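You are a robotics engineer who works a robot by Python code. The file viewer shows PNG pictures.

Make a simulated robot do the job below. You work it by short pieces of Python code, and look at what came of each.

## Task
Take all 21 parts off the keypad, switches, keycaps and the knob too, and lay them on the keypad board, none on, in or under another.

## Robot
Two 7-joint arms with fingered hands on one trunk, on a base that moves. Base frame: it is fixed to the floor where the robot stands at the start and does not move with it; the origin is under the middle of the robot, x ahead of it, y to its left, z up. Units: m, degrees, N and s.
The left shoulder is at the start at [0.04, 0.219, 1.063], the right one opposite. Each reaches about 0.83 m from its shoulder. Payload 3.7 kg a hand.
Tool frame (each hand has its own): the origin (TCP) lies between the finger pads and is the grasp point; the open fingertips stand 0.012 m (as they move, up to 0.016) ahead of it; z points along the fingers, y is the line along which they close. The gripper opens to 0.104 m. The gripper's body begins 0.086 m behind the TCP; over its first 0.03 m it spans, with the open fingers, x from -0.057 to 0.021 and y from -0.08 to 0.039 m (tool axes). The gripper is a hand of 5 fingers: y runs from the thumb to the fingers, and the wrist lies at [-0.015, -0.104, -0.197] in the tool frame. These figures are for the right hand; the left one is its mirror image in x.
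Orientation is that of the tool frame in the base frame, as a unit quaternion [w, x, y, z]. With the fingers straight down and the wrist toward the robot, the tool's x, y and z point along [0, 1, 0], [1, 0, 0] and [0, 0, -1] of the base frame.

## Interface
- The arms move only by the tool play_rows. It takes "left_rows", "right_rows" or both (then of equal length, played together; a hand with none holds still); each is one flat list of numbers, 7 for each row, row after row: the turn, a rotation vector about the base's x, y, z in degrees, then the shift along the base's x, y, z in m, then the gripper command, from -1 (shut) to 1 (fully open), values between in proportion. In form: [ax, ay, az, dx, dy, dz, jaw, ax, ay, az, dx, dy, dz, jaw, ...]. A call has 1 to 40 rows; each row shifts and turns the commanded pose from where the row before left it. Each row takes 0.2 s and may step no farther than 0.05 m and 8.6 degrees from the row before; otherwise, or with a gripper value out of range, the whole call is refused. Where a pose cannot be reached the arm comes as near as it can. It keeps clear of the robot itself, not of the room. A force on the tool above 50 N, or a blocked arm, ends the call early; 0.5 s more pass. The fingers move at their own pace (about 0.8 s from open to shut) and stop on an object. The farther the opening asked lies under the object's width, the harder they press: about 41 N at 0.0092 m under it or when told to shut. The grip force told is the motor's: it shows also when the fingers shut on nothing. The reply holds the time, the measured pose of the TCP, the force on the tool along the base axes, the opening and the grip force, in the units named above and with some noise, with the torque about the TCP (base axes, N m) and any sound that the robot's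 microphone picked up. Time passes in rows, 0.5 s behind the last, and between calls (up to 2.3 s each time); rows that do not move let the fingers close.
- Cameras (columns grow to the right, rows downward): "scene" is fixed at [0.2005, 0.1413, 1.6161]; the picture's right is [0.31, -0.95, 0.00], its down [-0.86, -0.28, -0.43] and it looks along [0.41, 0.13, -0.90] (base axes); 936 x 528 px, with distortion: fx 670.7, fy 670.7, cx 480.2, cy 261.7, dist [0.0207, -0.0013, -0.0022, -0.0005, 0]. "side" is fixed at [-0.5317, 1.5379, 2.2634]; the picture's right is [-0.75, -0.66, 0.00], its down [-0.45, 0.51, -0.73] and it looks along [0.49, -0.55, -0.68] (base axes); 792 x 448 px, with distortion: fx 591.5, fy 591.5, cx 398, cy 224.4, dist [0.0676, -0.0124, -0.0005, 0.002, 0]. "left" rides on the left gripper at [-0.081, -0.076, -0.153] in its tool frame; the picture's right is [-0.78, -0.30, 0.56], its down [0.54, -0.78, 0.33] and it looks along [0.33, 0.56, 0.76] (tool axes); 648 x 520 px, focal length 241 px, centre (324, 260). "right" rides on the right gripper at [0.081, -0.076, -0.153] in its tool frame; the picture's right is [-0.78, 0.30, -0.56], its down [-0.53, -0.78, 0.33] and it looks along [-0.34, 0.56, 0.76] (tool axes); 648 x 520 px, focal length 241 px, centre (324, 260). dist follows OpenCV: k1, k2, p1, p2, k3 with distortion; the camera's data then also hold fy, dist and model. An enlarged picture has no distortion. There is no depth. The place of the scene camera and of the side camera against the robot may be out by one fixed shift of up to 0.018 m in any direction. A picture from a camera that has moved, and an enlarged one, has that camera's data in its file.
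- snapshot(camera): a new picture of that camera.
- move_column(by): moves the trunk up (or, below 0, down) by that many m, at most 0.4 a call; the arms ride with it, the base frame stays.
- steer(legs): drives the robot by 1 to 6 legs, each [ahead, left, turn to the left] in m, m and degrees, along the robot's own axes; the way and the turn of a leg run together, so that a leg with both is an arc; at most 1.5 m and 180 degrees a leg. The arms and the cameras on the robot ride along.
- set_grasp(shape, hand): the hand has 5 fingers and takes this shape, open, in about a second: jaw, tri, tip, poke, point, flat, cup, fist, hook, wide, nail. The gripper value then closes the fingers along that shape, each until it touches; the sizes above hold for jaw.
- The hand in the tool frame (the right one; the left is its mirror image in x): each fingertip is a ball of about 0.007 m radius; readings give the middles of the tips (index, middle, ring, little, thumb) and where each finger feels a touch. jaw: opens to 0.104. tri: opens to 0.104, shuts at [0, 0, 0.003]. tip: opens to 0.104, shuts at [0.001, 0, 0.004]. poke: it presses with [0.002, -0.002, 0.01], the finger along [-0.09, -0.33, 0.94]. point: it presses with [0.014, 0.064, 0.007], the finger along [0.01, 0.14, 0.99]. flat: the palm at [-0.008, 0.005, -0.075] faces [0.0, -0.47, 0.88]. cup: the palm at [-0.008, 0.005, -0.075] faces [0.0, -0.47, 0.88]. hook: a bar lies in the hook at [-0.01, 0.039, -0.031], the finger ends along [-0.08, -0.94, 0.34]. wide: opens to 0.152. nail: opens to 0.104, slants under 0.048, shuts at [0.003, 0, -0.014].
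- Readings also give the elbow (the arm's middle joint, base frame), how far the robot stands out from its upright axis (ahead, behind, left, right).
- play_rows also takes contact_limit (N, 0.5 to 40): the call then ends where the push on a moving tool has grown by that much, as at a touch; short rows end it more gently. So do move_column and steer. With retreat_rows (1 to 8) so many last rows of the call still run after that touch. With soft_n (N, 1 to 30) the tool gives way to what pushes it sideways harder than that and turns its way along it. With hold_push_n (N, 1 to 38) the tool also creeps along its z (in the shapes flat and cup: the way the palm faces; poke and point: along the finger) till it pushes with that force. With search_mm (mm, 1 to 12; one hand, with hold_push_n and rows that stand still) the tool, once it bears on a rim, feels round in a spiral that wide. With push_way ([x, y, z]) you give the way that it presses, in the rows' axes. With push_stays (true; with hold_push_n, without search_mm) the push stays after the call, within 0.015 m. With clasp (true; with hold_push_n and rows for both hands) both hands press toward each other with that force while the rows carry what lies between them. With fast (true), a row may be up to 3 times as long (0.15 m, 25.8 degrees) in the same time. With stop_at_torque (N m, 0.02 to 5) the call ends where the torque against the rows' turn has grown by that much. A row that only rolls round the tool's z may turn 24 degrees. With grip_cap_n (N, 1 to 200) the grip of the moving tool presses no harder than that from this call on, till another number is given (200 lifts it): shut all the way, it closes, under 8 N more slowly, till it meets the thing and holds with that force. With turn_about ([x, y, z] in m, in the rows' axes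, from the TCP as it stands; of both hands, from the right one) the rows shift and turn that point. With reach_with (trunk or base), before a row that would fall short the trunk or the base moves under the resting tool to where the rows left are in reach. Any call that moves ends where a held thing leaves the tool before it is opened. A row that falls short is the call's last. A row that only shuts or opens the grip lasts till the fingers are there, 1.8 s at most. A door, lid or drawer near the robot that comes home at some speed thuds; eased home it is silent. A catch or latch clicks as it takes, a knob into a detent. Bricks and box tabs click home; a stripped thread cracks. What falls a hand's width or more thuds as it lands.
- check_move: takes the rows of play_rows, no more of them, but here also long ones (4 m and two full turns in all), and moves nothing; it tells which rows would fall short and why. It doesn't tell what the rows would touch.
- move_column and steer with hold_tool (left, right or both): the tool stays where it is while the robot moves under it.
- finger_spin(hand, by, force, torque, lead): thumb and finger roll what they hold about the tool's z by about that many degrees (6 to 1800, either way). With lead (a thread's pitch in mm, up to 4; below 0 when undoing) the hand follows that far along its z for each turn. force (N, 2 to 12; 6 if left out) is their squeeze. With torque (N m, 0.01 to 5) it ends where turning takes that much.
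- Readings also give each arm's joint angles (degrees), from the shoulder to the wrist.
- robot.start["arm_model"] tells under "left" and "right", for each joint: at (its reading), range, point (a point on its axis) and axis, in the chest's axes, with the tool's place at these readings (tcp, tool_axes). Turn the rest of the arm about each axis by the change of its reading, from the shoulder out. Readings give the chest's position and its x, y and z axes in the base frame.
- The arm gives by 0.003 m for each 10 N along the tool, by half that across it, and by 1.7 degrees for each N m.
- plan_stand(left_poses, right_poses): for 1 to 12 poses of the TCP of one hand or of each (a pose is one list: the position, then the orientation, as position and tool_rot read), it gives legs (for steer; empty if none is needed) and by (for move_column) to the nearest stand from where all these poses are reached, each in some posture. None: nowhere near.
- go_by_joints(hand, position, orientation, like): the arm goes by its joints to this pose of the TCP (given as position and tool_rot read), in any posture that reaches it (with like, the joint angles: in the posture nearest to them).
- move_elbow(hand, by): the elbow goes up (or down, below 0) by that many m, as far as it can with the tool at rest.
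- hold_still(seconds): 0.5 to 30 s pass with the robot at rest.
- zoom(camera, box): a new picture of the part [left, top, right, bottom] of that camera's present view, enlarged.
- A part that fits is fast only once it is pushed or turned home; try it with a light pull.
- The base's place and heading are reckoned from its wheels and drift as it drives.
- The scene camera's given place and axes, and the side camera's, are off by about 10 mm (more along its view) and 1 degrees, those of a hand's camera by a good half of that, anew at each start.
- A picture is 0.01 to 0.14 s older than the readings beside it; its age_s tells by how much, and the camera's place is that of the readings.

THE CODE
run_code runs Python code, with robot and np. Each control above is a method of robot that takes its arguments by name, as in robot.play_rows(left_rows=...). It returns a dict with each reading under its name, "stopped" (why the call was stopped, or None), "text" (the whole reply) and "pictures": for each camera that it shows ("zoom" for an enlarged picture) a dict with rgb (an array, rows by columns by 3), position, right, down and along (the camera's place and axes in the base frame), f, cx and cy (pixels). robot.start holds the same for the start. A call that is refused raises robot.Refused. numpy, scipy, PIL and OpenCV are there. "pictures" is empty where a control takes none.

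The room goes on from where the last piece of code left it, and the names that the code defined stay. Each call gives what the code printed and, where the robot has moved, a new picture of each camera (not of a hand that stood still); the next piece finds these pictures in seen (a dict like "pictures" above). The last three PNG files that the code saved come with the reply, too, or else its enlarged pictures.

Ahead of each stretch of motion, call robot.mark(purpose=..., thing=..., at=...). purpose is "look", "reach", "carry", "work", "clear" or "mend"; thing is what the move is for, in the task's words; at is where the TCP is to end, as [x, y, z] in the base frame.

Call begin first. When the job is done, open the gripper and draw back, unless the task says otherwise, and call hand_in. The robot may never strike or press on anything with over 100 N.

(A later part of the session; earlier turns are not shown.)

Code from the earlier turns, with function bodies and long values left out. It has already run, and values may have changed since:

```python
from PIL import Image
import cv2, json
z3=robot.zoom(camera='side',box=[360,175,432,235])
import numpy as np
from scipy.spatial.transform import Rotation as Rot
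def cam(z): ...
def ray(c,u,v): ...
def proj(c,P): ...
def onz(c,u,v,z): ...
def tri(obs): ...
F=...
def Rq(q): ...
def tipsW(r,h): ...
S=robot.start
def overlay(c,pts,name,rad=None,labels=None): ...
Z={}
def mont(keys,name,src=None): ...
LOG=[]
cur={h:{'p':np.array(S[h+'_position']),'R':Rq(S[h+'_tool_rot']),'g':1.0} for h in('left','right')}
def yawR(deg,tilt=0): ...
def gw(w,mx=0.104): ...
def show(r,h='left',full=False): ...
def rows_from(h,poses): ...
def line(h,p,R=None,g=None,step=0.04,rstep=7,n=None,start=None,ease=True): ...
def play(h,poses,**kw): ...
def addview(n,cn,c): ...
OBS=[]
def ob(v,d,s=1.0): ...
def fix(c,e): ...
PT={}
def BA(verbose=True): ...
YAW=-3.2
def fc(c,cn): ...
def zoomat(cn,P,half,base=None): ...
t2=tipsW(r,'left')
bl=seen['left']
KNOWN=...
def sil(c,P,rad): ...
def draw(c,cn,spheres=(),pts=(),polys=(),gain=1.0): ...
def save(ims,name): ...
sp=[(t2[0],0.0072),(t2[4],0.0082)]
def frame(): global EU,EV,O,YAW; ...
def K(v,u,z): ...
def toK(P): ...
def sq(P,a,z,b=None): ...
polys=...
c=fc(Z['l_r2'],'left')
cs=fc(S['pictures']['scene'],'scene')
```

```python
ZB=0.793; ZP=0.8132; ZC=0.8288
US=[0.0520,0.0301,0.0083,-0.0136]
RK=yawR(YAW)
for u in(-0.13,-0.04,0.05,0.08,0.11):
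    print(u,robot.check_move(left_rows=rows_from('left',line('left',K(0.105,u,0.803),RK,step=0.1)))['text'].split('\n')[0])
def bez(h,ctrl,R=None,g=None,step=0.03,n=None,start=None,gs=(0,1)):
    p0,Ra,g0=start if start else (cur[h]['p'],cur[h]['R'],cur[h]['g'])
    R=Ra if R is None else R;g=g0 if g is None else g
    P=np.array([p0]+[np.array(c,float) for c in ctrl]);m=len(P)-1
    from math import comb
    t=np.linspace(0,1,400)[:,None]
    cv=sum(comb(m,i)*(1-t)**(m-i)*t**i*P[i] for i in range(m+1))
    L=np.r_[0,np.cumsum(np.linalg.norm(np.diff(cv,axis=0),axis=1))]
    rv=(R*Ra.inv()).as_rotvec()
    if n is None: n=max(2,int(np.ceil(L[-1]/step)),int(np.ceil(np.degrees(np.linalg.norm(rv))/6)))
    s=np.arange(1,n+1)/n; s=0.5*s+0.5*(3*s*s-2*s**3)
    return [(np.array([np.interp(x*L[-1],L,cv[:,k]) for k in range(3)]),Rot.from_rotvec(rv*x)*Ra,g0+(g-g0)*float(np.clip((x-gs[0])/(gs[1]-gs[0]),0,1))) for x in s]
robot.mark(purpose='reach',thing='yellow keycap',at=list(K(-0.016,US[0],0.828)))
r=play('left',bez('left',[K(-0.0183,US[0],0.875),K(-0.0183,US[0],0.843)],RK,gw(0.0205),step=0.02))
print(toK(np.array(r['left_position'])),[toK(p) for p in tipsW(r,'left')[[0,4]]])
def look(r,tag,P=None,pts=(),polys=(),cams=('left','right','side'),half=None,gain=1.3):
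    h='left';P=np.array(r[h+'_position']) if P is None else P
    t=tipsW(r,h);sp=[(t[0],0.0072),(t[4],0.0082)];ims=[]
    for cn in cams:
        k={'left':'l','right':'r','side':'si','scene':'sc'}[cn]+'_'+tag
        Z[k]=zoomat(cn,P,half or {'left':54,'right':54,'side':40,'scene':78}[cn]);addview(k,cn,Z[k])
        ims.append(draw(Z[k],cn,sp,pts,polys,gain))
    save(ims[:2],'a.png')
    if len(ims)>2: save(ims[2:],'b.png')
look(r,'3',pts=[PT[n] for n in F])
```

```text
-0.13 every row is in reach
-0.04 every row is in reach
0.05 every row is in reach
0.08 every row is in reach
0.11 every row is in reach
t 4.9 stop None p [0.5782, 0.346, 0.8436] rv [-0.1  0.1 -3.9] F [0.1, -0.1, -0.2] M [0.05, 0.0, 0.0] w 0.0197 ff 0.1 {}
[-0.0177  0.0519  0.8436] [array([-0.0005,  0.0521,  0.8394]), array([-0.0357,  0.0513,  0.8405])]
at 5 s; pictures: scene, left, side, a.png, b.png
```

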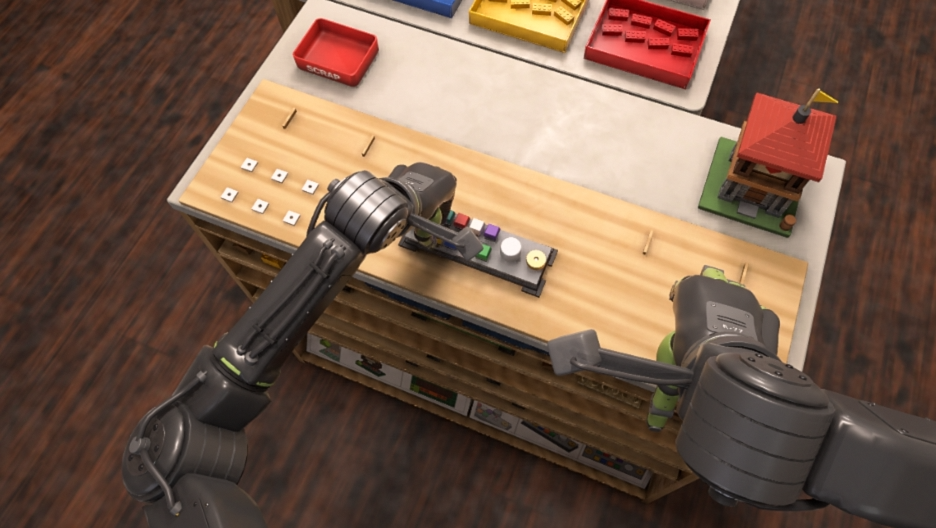

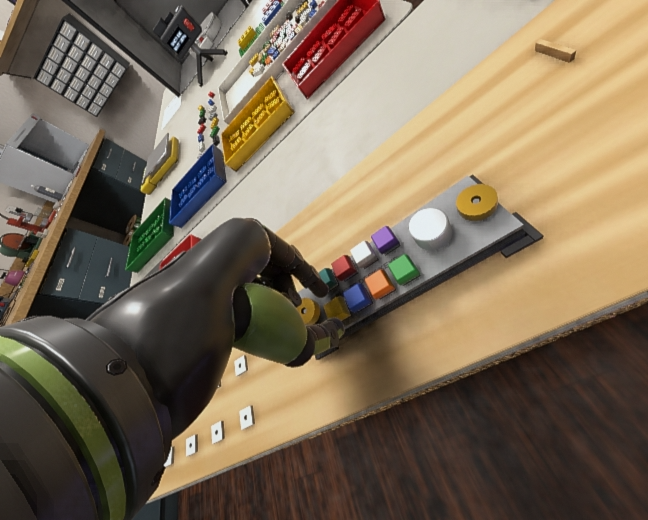

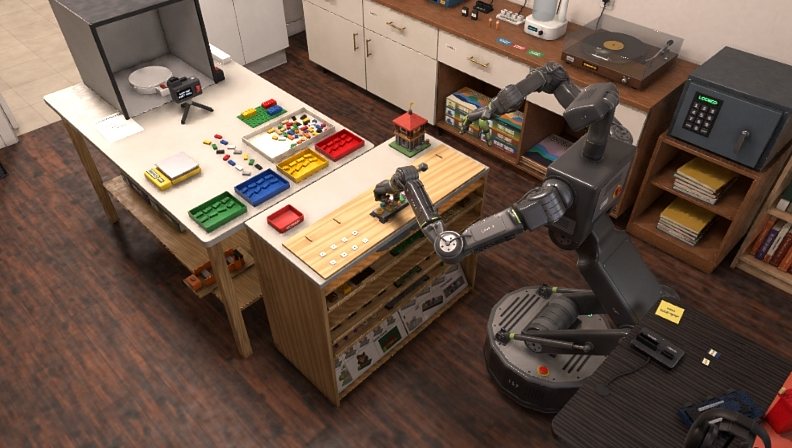

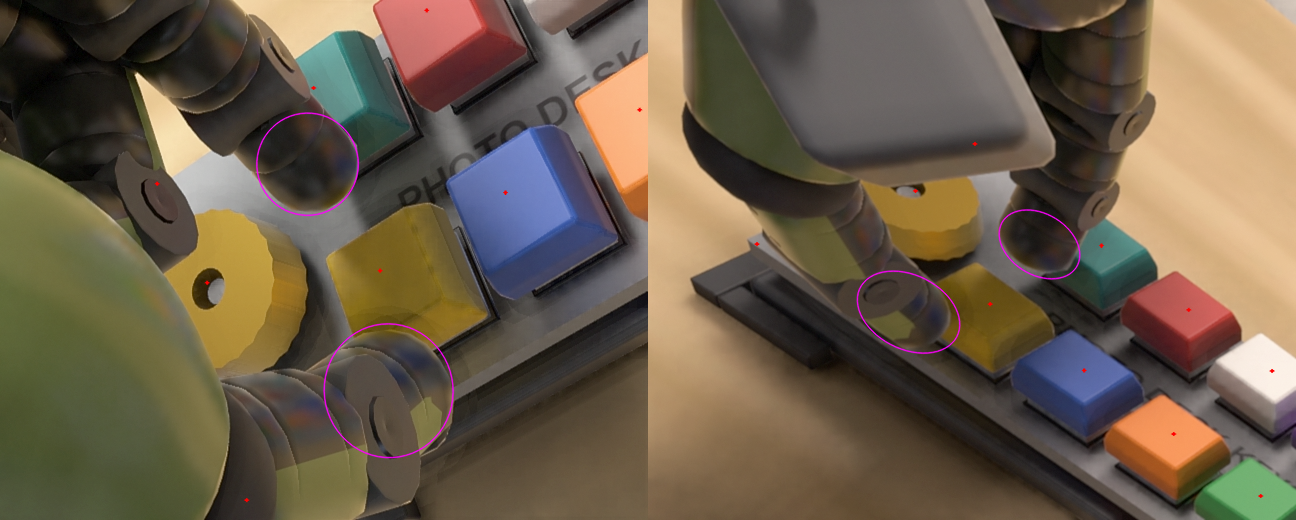

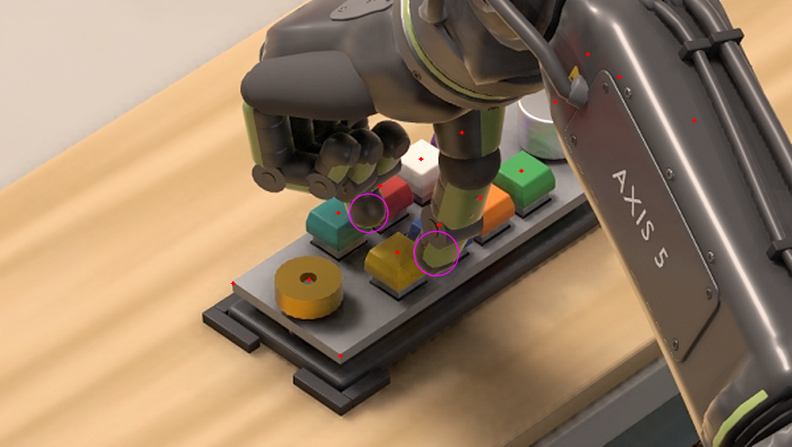

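```python
r=play('left',line('left',K(-0.0183,US[0],0.8278),step=0.006),contact_limit=3)
print(toK(np.array(r['left_position'])),[toK(p) for p in tipsW(r,'left')[[0,4]]])
if not r['stopped']:
    ps=[(K(-0.0168,US[0],0.8278),RK,gw(0.015)),(K(-0.016,US[0],0.8278),RK,-1),(K(-0.016,US[0],0.8278),RK,-1)]
    r=play('left',ps,grip_cap_n=18)
print(r['text'])
look(r,'4')
```

```text
t 6.3 stop stopped in row 3 (left hand): the force on the tool changed by as much as was asked; the commanded pose now lies on the row's line, as far along as the tool got p [0.5789, 0.3476, 0.8303] rv [ 0.   0.2 -3.8] F [-2.2, 1.8, 0.0] M [0.03, -0.02, 0.03] w 0.0219 ff 0.0 {'left_touch': [[-0.0009, 0.0228, 0.0025], None, None, None, None]}
[-0.0171  0.0535  0.8303] [array([-0.0013,  0.0528,  0.8273]), array([-0.0351,  0.0529,  0.8273])]
t: 6.3
left_position: [0.5789, 0.3476, 0.8303]
left_tool_rot: [-0.001, 0.73, 0.683, -0.001]
left_force: [-2.2, 1.8, 0.0]
left_moment: [0.03, -0.02, 0.03]
left_grip_width: 0.0219
left_finger_force: 0.0
left_shape: tip
left_fingertips: [[-0.0007, 0.0158, 0.003], [0.009, -0.0038, -0.0475], [0.0243, -0.007, -0.0545], [0.0356, -0.0075, -0.0619], [-0.0006, -0.018, 0.0031]]
left_touch: [[-0.0009, 0.0228, 0.0025], -, -, -, -]
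left_joint angles: [50.0, 51.2, -36.3, 90.0, 52.9, -73.7, 19.0]
left_elbow: [0.2059, 0.4586, 0.9402]
right_position: [0.4221, 0.0566, 1.0547]
right_tool_rot: [0.0, 0.707, 0.707, -0.001]
right_force: [0.8, 1.1, 0.1]
right_moment: [0.0, 0.02, 0.0]
right_grip_width: 0.1038
right_finger_force: 0.2
right_shape: jaw
right_fingertips: [[0.0057, 0.0578, 0.0024], [-0.0113, 0.0598, 0.0043], [-0.0282, 0.0591, 0.0001], [-0.0437, 0.0572, -0.0194], [-0.0001, -0.0585, 0.0024]]
right_joint angles: [113.8, 8.8, -78.7, 100.0, -101.5, 101.1, -91.1]
right_elbow: [0.3281, -0.248, 1.1937]
left joints allow a turn about the tool's z of: [90.0, -140.0]
trunk travel left (down, up): [-0.302, 0.17]
robot x, y, heading: [-0.0, 0.0012, 0.2]
stands out: [0.622, 0.398, 0.537, 0.301]
chest position: [0.0023, 0.0021, 1.0629]
chest axes: [[1.0, 0.0002, -0.0015], [-0.0002, 1.0, -0.0019], [0.0015, 0.0019, 1.0]]
stopped in row 3 (left hand): the force on the tool changed by as much as was asked; the commanded pose now lies on the row's line, as far along as the tool got
at 6 s; pictures: scene, left, side, a.png, b.png
```

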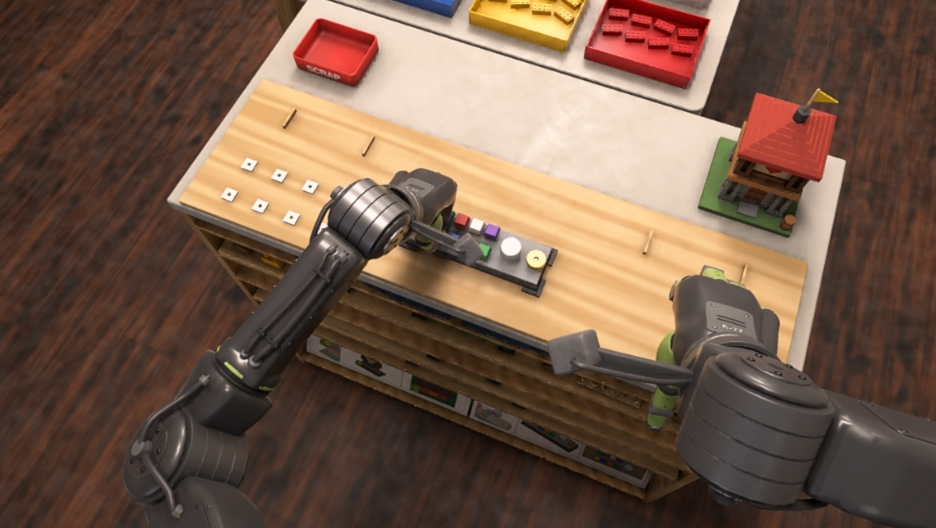

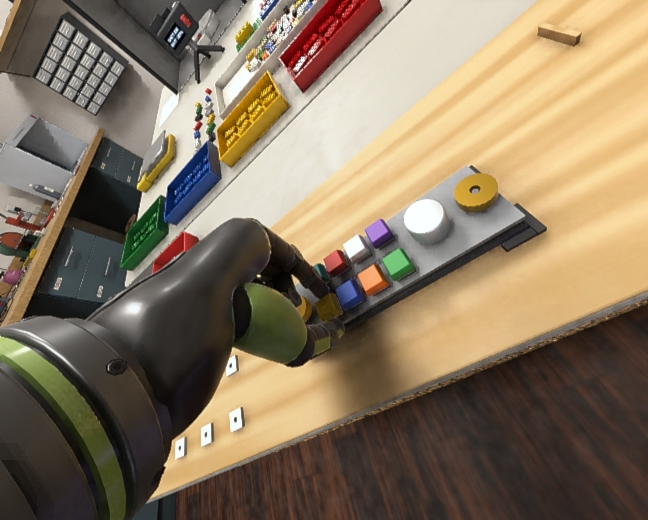

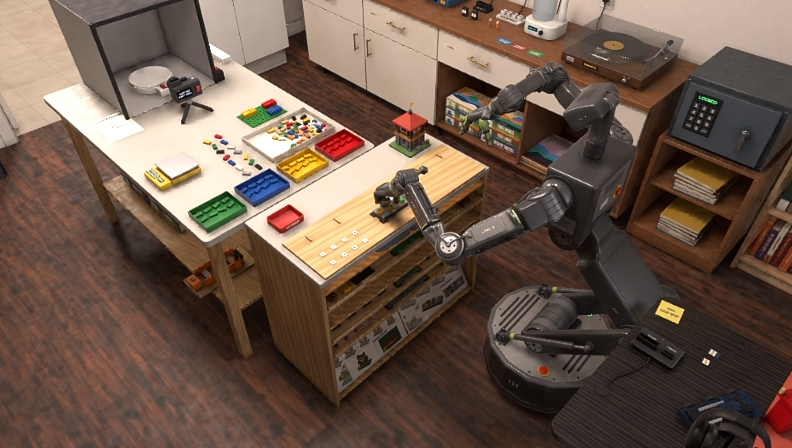

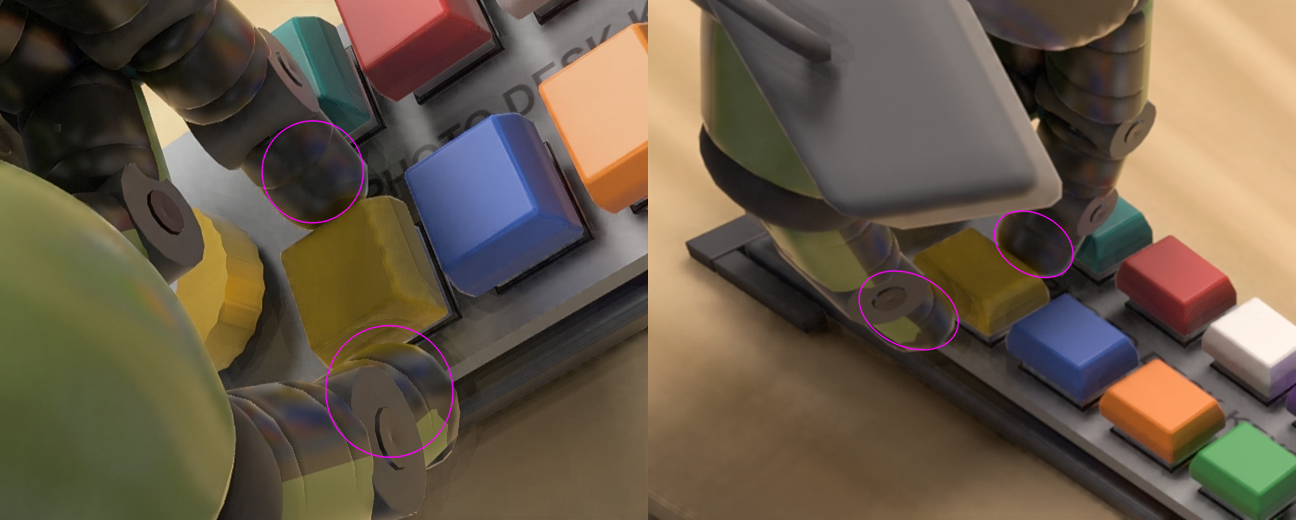

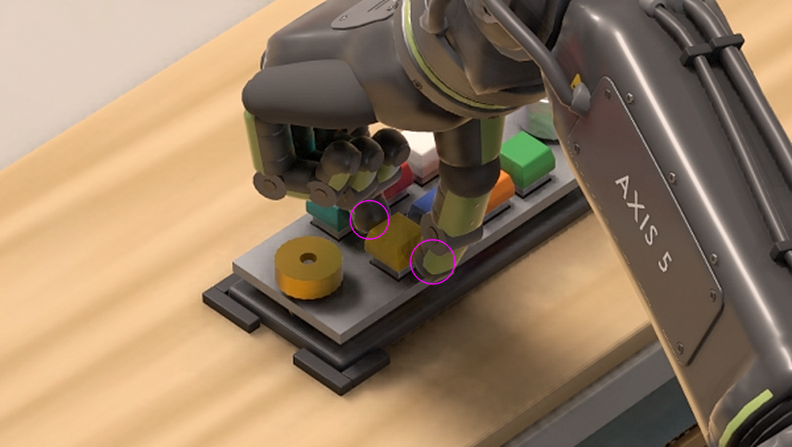

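```python
import re
def play(h,poses,quiet=False,**kw):
    rows=rows_from(h,poses);p0=cur[h]['p'].copy();Ra=cur[h]['R']
    r=robot.play_rows(**{h+'_rows':rows},**kw)
    m=np.array(r[h+'_position'])
    if r['stopped'] and "row's line" in r['stopped']:
        i=int(re.search(r'row (\d+)',r['stopped']).group(1))-1
        a=poses[i-1][0] if i>0 else p0;b=np.array(poses[i][0]);d=b-a
        t=float((m-a)@d/(d@d)) if d@d>0 else 1
        cur[h]={'p':a+d*min(t,1),'R':poses[i][1],'g':poses[i][2]}
    elif r['stopped'] or any(k in kw for k in('hold_push_n','soft_n')):
        cur[h]={'p':m,'R':Rq(r[h+'_tool_rot']),'g':poses[-1][2]}
    else:
        cur[h]={'p':np.array(poses[-1][0]),'R':poses[-1][1],'g':poses[-1][2]}
    LOG.append(r)
    if not quiet: show(r,h)
    return r
def show(r,h='left'):
    rv=(Rq(r[h+'_tool_rot'])*RK.inv()).as_rotvec(degrees=True)
    extra={k:v for k,v in r.items() if ('touch' in k and k.startswith(h)) or 'sound' in k or 'hear' in k}
    print('t',r['t'],'K',np.round(toK(np.array(r[h+'_position']))*1000,1),'cmd',np.round(toK(cur[h]['p'])*1000,1),'rv',np.round(rv,1),'F',r[h+'_force'],'M',r[h+'_moment'],'w',r[h+'_grip_width'],'ff',r[h+'_finger_force'],extra,('STOP '+r['stopped']) if r['stopped'] else '')
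cur['left']={'p':K(-0.0183,US[0],0.8303),'R':RK,'g':gw(0.0205)}
p=K(-0.0183,US[0]-0.0005,0.828)
r=play('left',[(p,RK,gw(0.016)),(p,RK,-1),(p,RK,-1)],grip_cap_n=18)
print(r['text'])
```

```text
t 7.6 K [-17.2  50.4 828.9] cmd [-18.3  51.5 828. ] rv [-0.2  0.   0.1] F [0.6, 1.8, 3.0] M [-0.02, -0.03, -0.01] w 0.0172 ff 18.4 {'left_touch': [[-0.0017, 0.0092, 0.0044], None, None, None, [-0.0001, -0.0078, 0.0031]]} 
t: 7.6
left_position: [0.5786, 0.3445, 0.8289]
left_tool_rot: [0.001, 0.73, 0.683, -0.001]
left_force: [0.6, 1.8, 3.0]
left_mean force: [0.16, 1.23, 3.16]
left_moment: [-0.02, -0.03, -0.01]
left_grip_width: 0.0172
left_finger_force: 18.4
left_shape: tip
left_fingertips: [[-0.001, 0.013, 0.0022], [0.0089, -0.0043, -0.0574], [0.025, -0.0073, -0.063], [0.0365, -0.0074, -0.0686], [-0.0007, -0.0126, 0.0025]]
left_touch: [[-0.0017, 0.0092, 0.0044], -, -, -, [-0.0001, -0.0078, 0.0031]]
left_joint angles: [49.8, 51.2, -36.2, 90.1, 52.8, -73.5, 19.0]
left_elbow: [0.2099, 0.458, 0.9449]
right_position: [0.4221, 0.0562, 1.0548]
right_tool_rot: [0.0, 0.707, 0.707, -0.001]
right_force: [0.2, 0.2, 0.2]
right_mean force: [-0.1, 0.03, 0.01]
right_moment: [0.0, -0.03, -0.01]
right_grip_width: 0.1038
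right_finger_force: 0.0
right_shape: jaw
right_fingertips: [[0.0057, 0.0578, 0.0024], [-0.0113, 0.0598, 0.0043], [-0.0282, 0.0591, 0.0001], [-0.0437, 0.0572, -0.0194], [-0.0001, -0.0585, 0.0024]]
right_joint angles: [113.8, 8.8, -78.7, 100.0, -101.5, 101.1, -91.1]
right_elbow: [0.3281, -0.248, 1.1937]
left joints allow a turn about the tool's z of: [90.0, -140.0]
trunk travel left (down, up): [-0.302, 0.17]
robot x, y, heading: [-0.0, 0.0012, 0.2]
stands out: [0.622, 0.398, 0.537, 0.302]
chest position: [0.0023, 0.0018, 1.0629]
chest axes: [[1.0, 0.0, -0.0015], [0.0, 1.0, -0.0017], [0.0015, 0.0017, 1.0]]
at 8 s; pictures: scene, left, side
```

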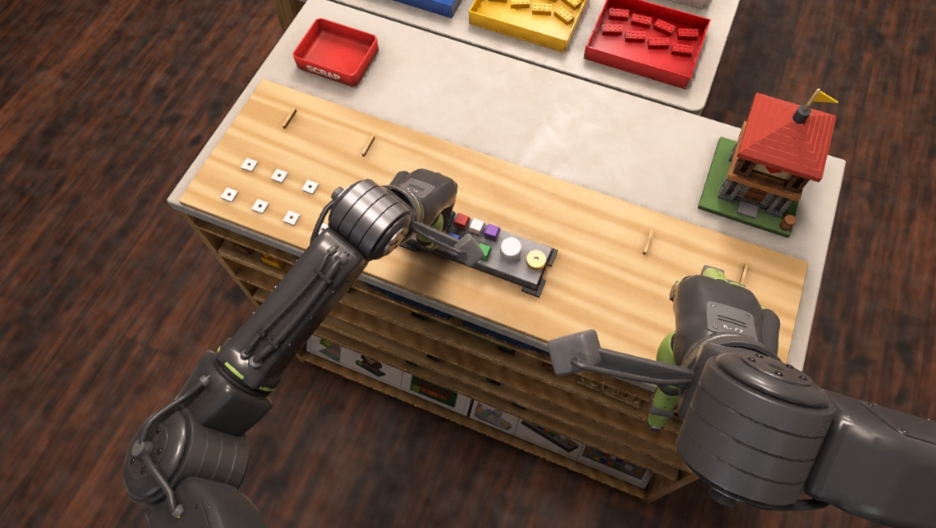

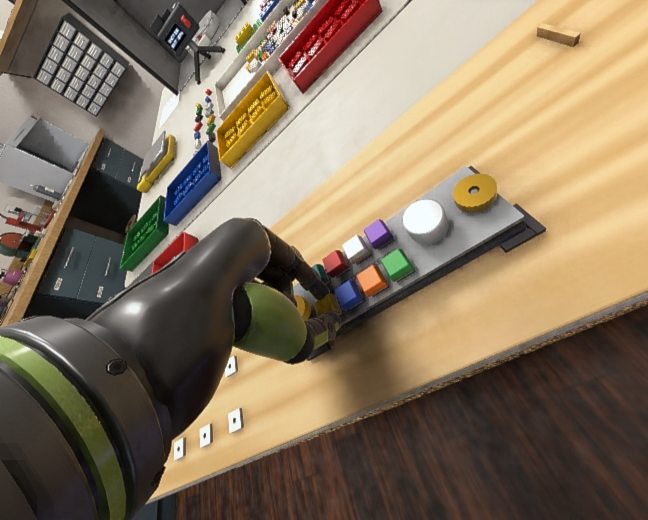

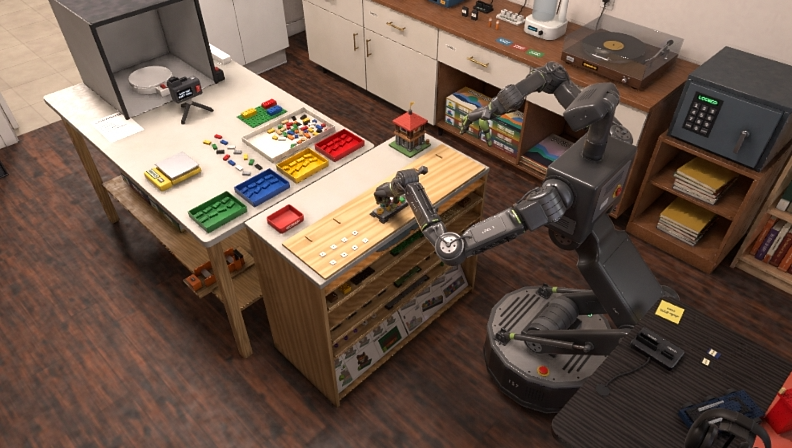

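```python
robot.mark(purpose='work',thing='yellow keycap',at=list(K(-0.017,US[0],0.837)))
ps=[(K(-0.0178,US[0]-0.0005,z),RK,-1) for z in(0.8295,0.831,0.8325,0.834,0.8355,0.837)]
r=play('left',ps,contact_limit=20)
print(r['text'].split('\n')[-2:])
look(r,'5')
```

```text
t 9.2 K [-17.   50.3 837.8] cmd [-17.8  51.5 837. ] rv [-0.1  0.1 -0. ] F [-0.4, -0.6, 0.8] M [0.02, 0.01, 0.02] w 0.0157 ff 18.1 {'left_touch': [[-0.0006, 0.0094, 0.0046], None, None, None, [-0.001, -0.0069, 0.0029]], 'heard': 'pop'} 
['chest axes: [[1.0, -0.0001, -0.0019], [0.0001, 1.0, -0.0018], [0.0019, 0.0018, 1.0]]', 'heard: pop']
at 9 s; pictures: scene, left, side, a.png, b.png
```

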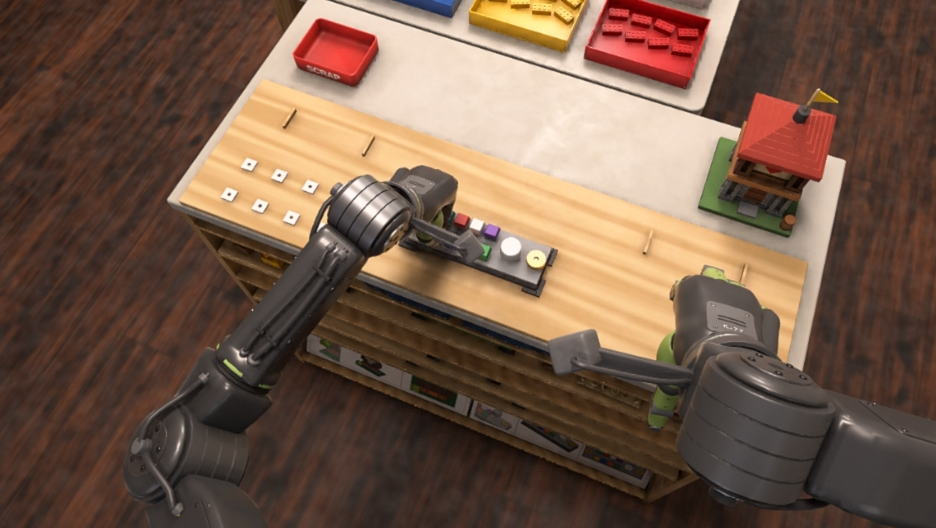

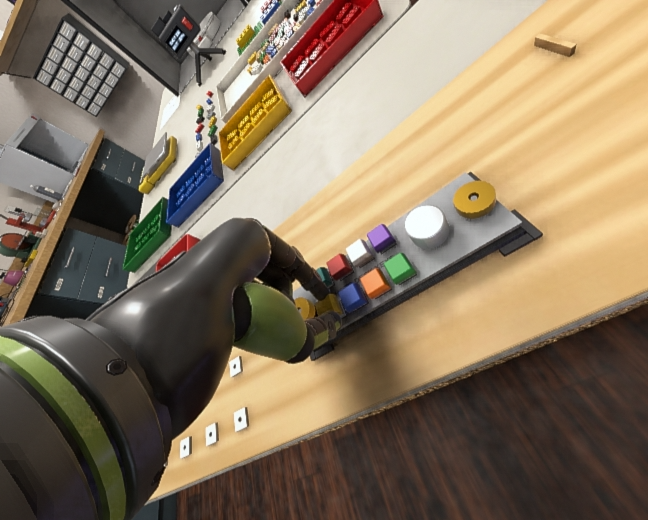

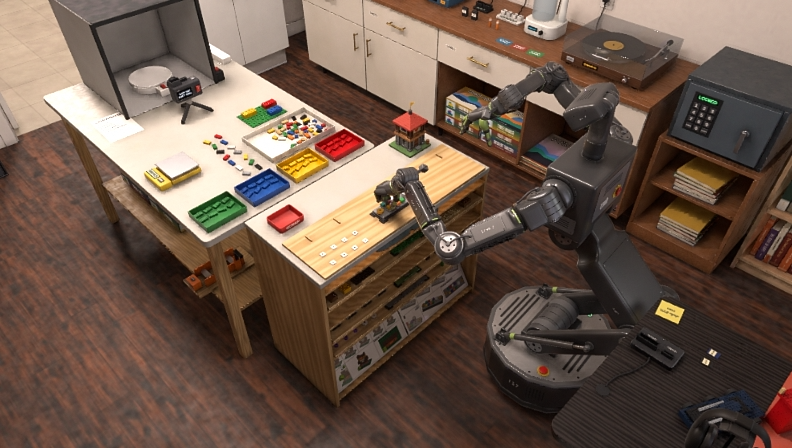

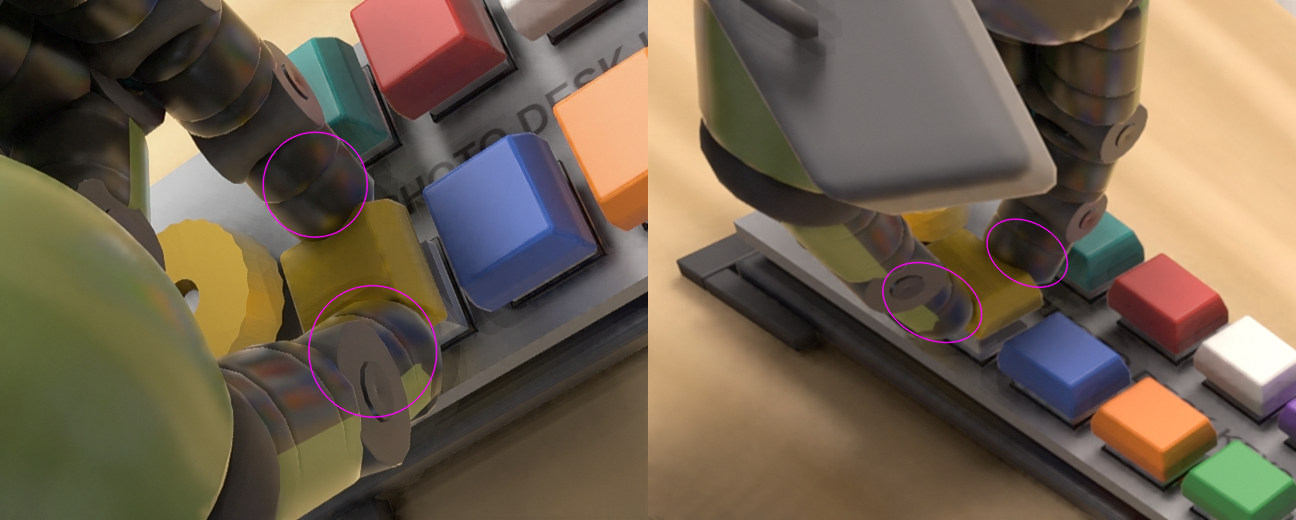

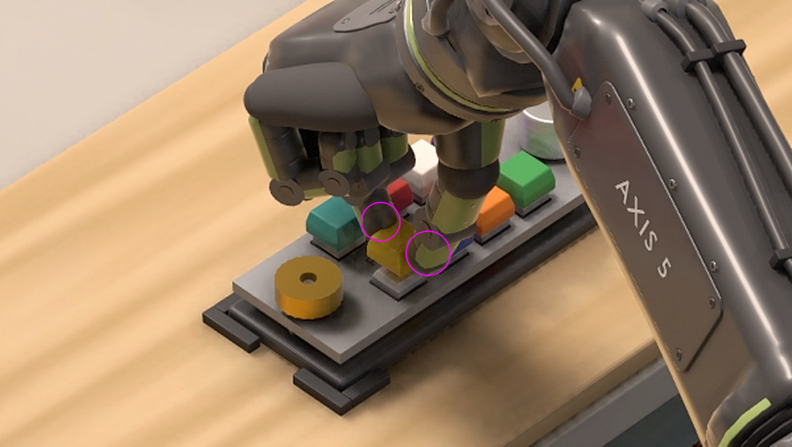

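```python
VP=0.110
UP={'yellow':0.100,'teal':0.070,'blue':0.040,'red':0.010,'orange':-0.020,'white':-0.050,'green':-0.080,'purple':-0.110}
u=UP['yellow']
robot.mark(purpose='carry',thing='yellow keycap',at=list(K(VP,u,0.8035)))
ps=bez('left',[K(-0.018,US[0],0.875),K(VP,u,0.872),K(VP,u,0.809)],step=0.025)
print(robot.check_move(left_rows=rows_from('left',ps))['text'].split('\n')[0])
r=play('left',ps)
r=play('left',line('left',K(VP,u,0.800),step=0.003),contact_limit=2)
look(r,'6',cams=('left','side'))
```

```text
every row is in reach
t 11.7 K [109.7 100.8 808. ] cmd [110. 100. 809.] rv [0.1 0.1 0.1] F [-0.7, -0.5, 1.0] M [0.01, 0.0, -0.01] w 0.0157 ff 18.6 {'left_touch': [[-0.0013, 0.0094, 0.0041], None, None, None, [-0.0014, -0.0067, 0.003]]} 
t 13.2 K [109.8  99.5 803.7] cmd [110.  100.  803.7] rv [-0.1  0.1  0.1] F [-0.5, -0.9, 1.1] M [-0.02, 0.01, -0.06] w 0.0157 ff 18.0 {'left_touch': [[0.0001, 0.0087, 0.0037], None, None, None, [-0.0004, -0.0081, 0.0026]]} STOP stopped in row 4 (left hand): the force on the tool changed by as much as was asked; the commanded pose now lies on the row's line, as far along as the tool got
at 13 s; pictures: scene, left, side, a.png
```

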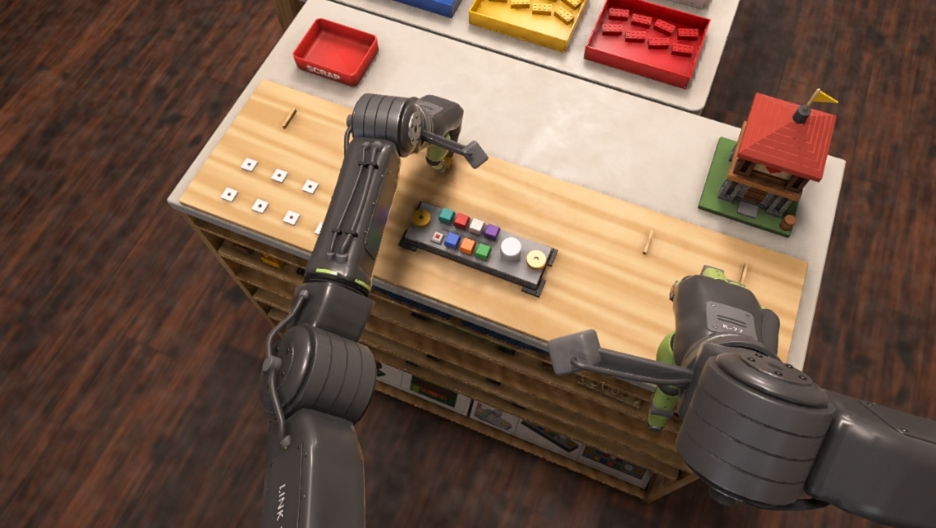

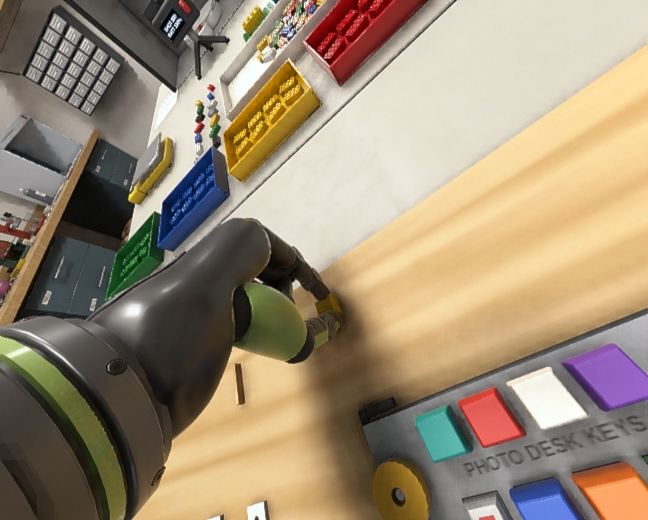

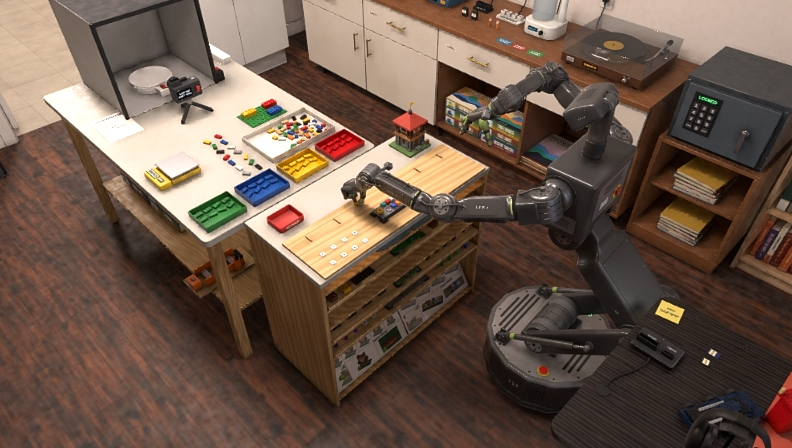

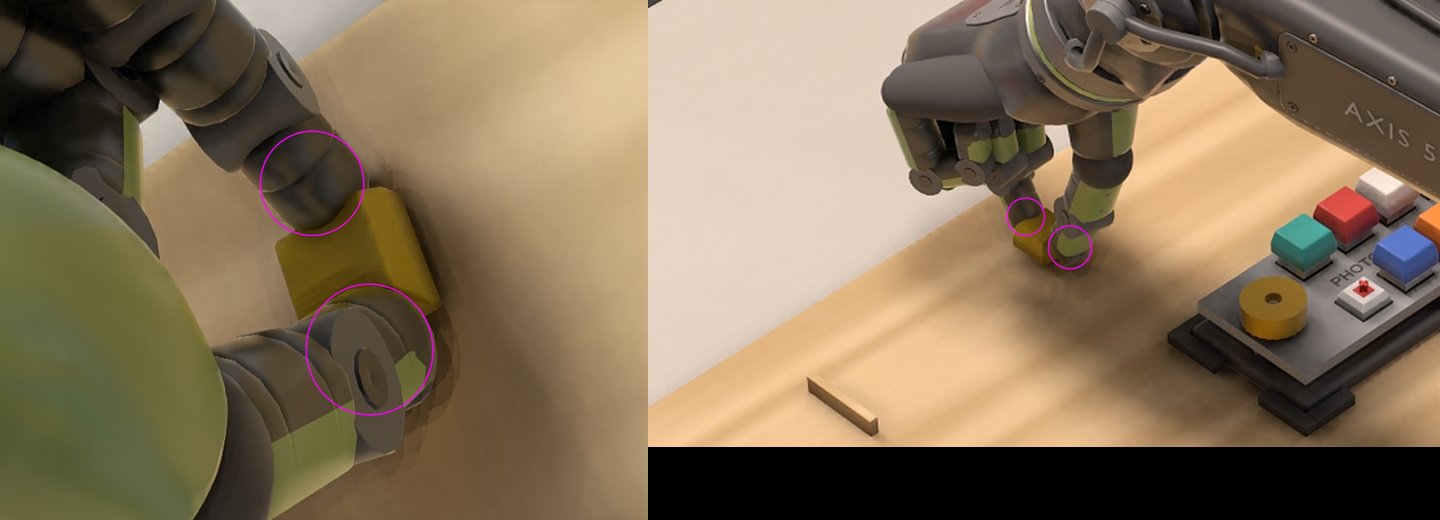

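```python
def setg(ps,i,g): return [(p,R,(g if k>=i else gg)) for k,(p,R,gg) in enumerate(ps)]
def release(w,thing,at):
    robot.mark(purpose='clear',thing=thing,at=list(cur['left']['p']))
    return play('left',[(cur['left']['p'],cur['left']['R'],gw(w))],quiet=True)
def swing(tgt,zc0=0.868,zc1=0.875,g=None,step=0.025,R=None):
    p=cur['left']['p']
    ps=bez('left',[[p[0],p[1],zc0],[tgt[0],tgt[1],zc1],tgt],R=R,step=step)
    if g is not None: ps=setg(ps,max(2,len(ps)//2-1),g)
    return ps
r=release(0.025,'yellow keycap',None); show(r)
robot.mark(purpose='reach',thing='blue keycap',at=list(K(-0.017,US[1],0.828)))
r=play('left',swing(K(-0.0185,US[1],0.841),g=gw(0.0205)))
print([toK(p) for p in tipsW(r,'left')[[0,4]]])
look(r,'7',pts=[PT[n] for n in F],cams=('left','side'))
c=zoomat('scene',K(0.06,0.07,0.8),90);Image.fromarray(c['rgb']).save('c.png')
```

```text
t 14.5 K [109.4  99.5 803.8] cmd [110.  100.  803.7] rv [-0.1  0.1 -0.1] F [-0.1, -0.4, 1.7] M [0.02, 0.0, 0.01] w 0.0233 ff 0.0 {'left_touch': [[-0.0031, 0.0187, 0.012], None, None, None, None]} 
t 16.8 K [-18.4  29.8 839.2] cmd [-18.5  30.1 841. ] rv [ 0.   0.2 -0. ] F [0.4, -0.8, 0.6] M [0.01, 0.01, 0.03] w 0.0174 ff 0.0 {} 
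[array([-0.0015,  0.0301,  0.8357]), array([-0.0362,  0.0297,  0.8362])]
at 17 s; pictures: scene, left, side, a.png, c.png
```

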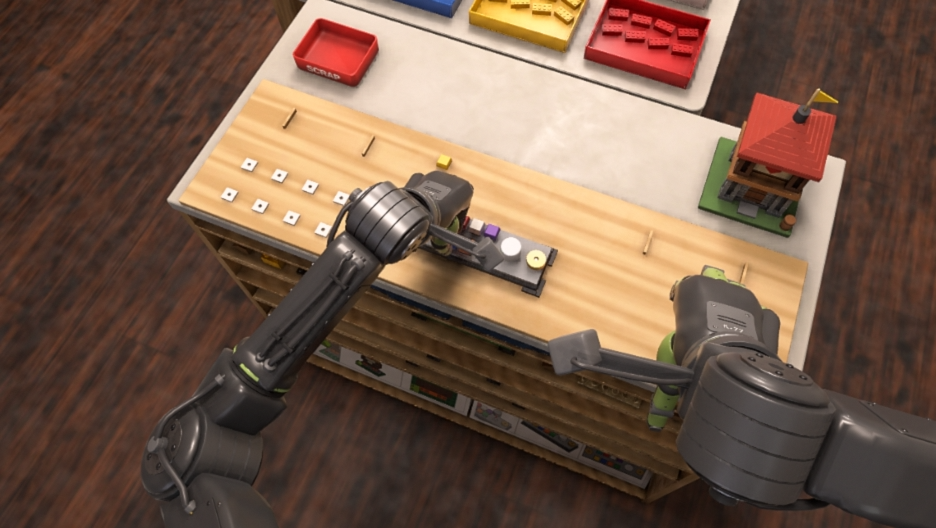

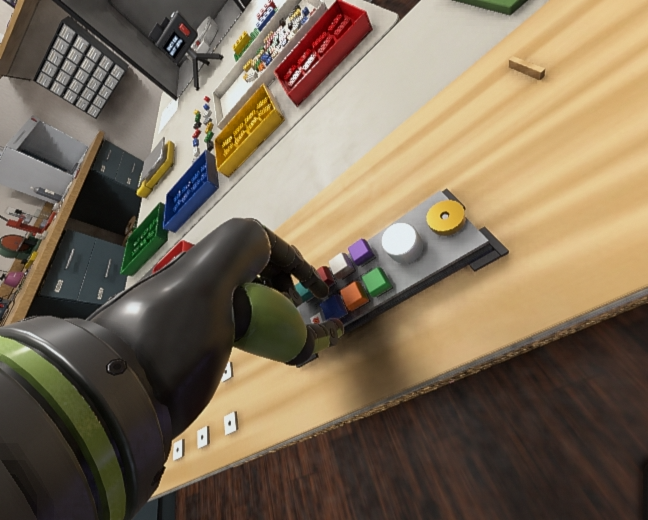

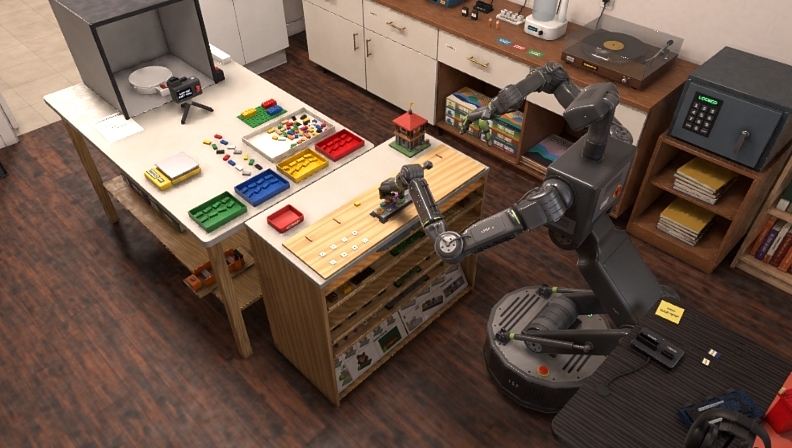

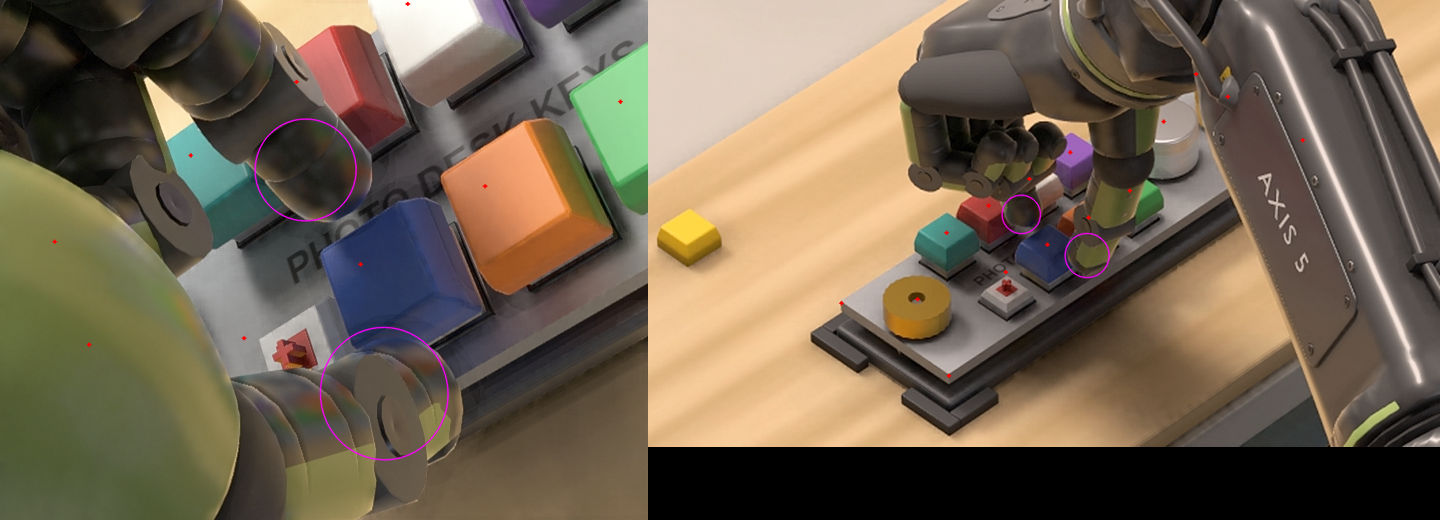

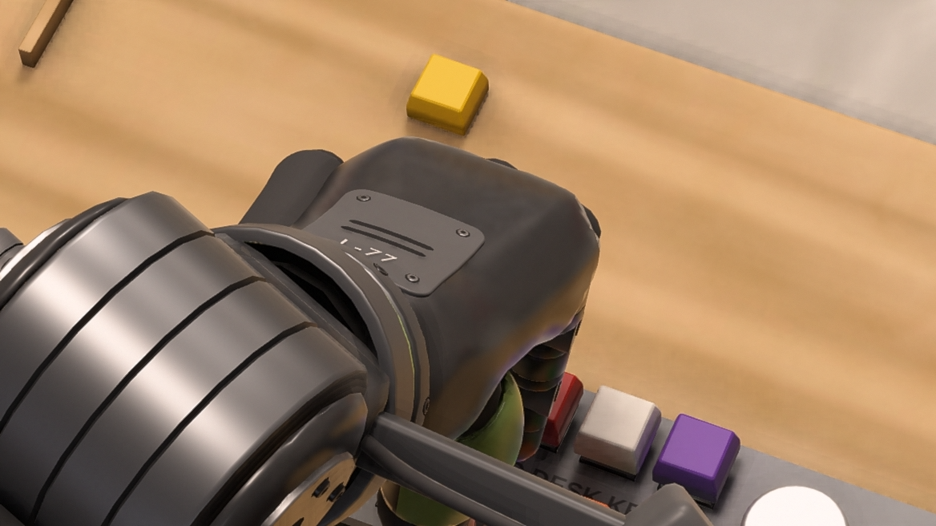

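```python
def grab_cap(name,v0,v1,u,z=0.8285):
    r=play('left',line('left',K(v0,u,z),n=3),contact_limit=6)
    if r['stopped'] and r['left_position'][2]>z+0.002: return None
    p=K(v1,u,z)
    r=play('left',[(p,RK,gw(0.016)),(p,RK,-1),(p,RK,-1)],grip_cap_n=18)
    return r
def pull(name,dz=(0.002,0.004,0.006,0.009)):
    p=cur['left']['p']
    robot.mark(purpose='work',thing=name,at=list(p+[0,0,dz[-1]]))
    return play('left',[(p+[0,0,d],cur['left']['R'],-1) for d in dz],contact_limit=25)
r=grab_cap('blue keycap',-0.0182,-0.0172,US[1])
if r and 0.0145<r['left_grip_width']<0.02: r=pull('blue keycap')
look(r or LOG[-1],'8',cams=('left','side'))
```

```text
t 17.9 K [-17.5  29.5 829.2] cmd [-18.2  30.1 828.5] rv [-0.1  0.1 -0. ] F [-0.4, -1.1, 2.8] M [-0.01, -0.05, -0.02] w 0.0175 ff 0.1 {'left_touch': [[-0.0001, 0.0206, 0.0033], None, None, None, None]} 
t 19.4 K [-16.5  28.8 830.2] cmd [-17.2  30.1 828.5] rv [ 0.   0.2 -0. ] F [-0.9, 1.9, 2.3] M [0.01, 0.0, 0.0] w 0.0132 ff 17.9 {'left_touch': [[-0.0011, 0.0093, 0.0042], None, None, None, [-0.0004, -0.0078, 0.0033]]}
at 19 s; pictures: scene, left, side, a.png
```

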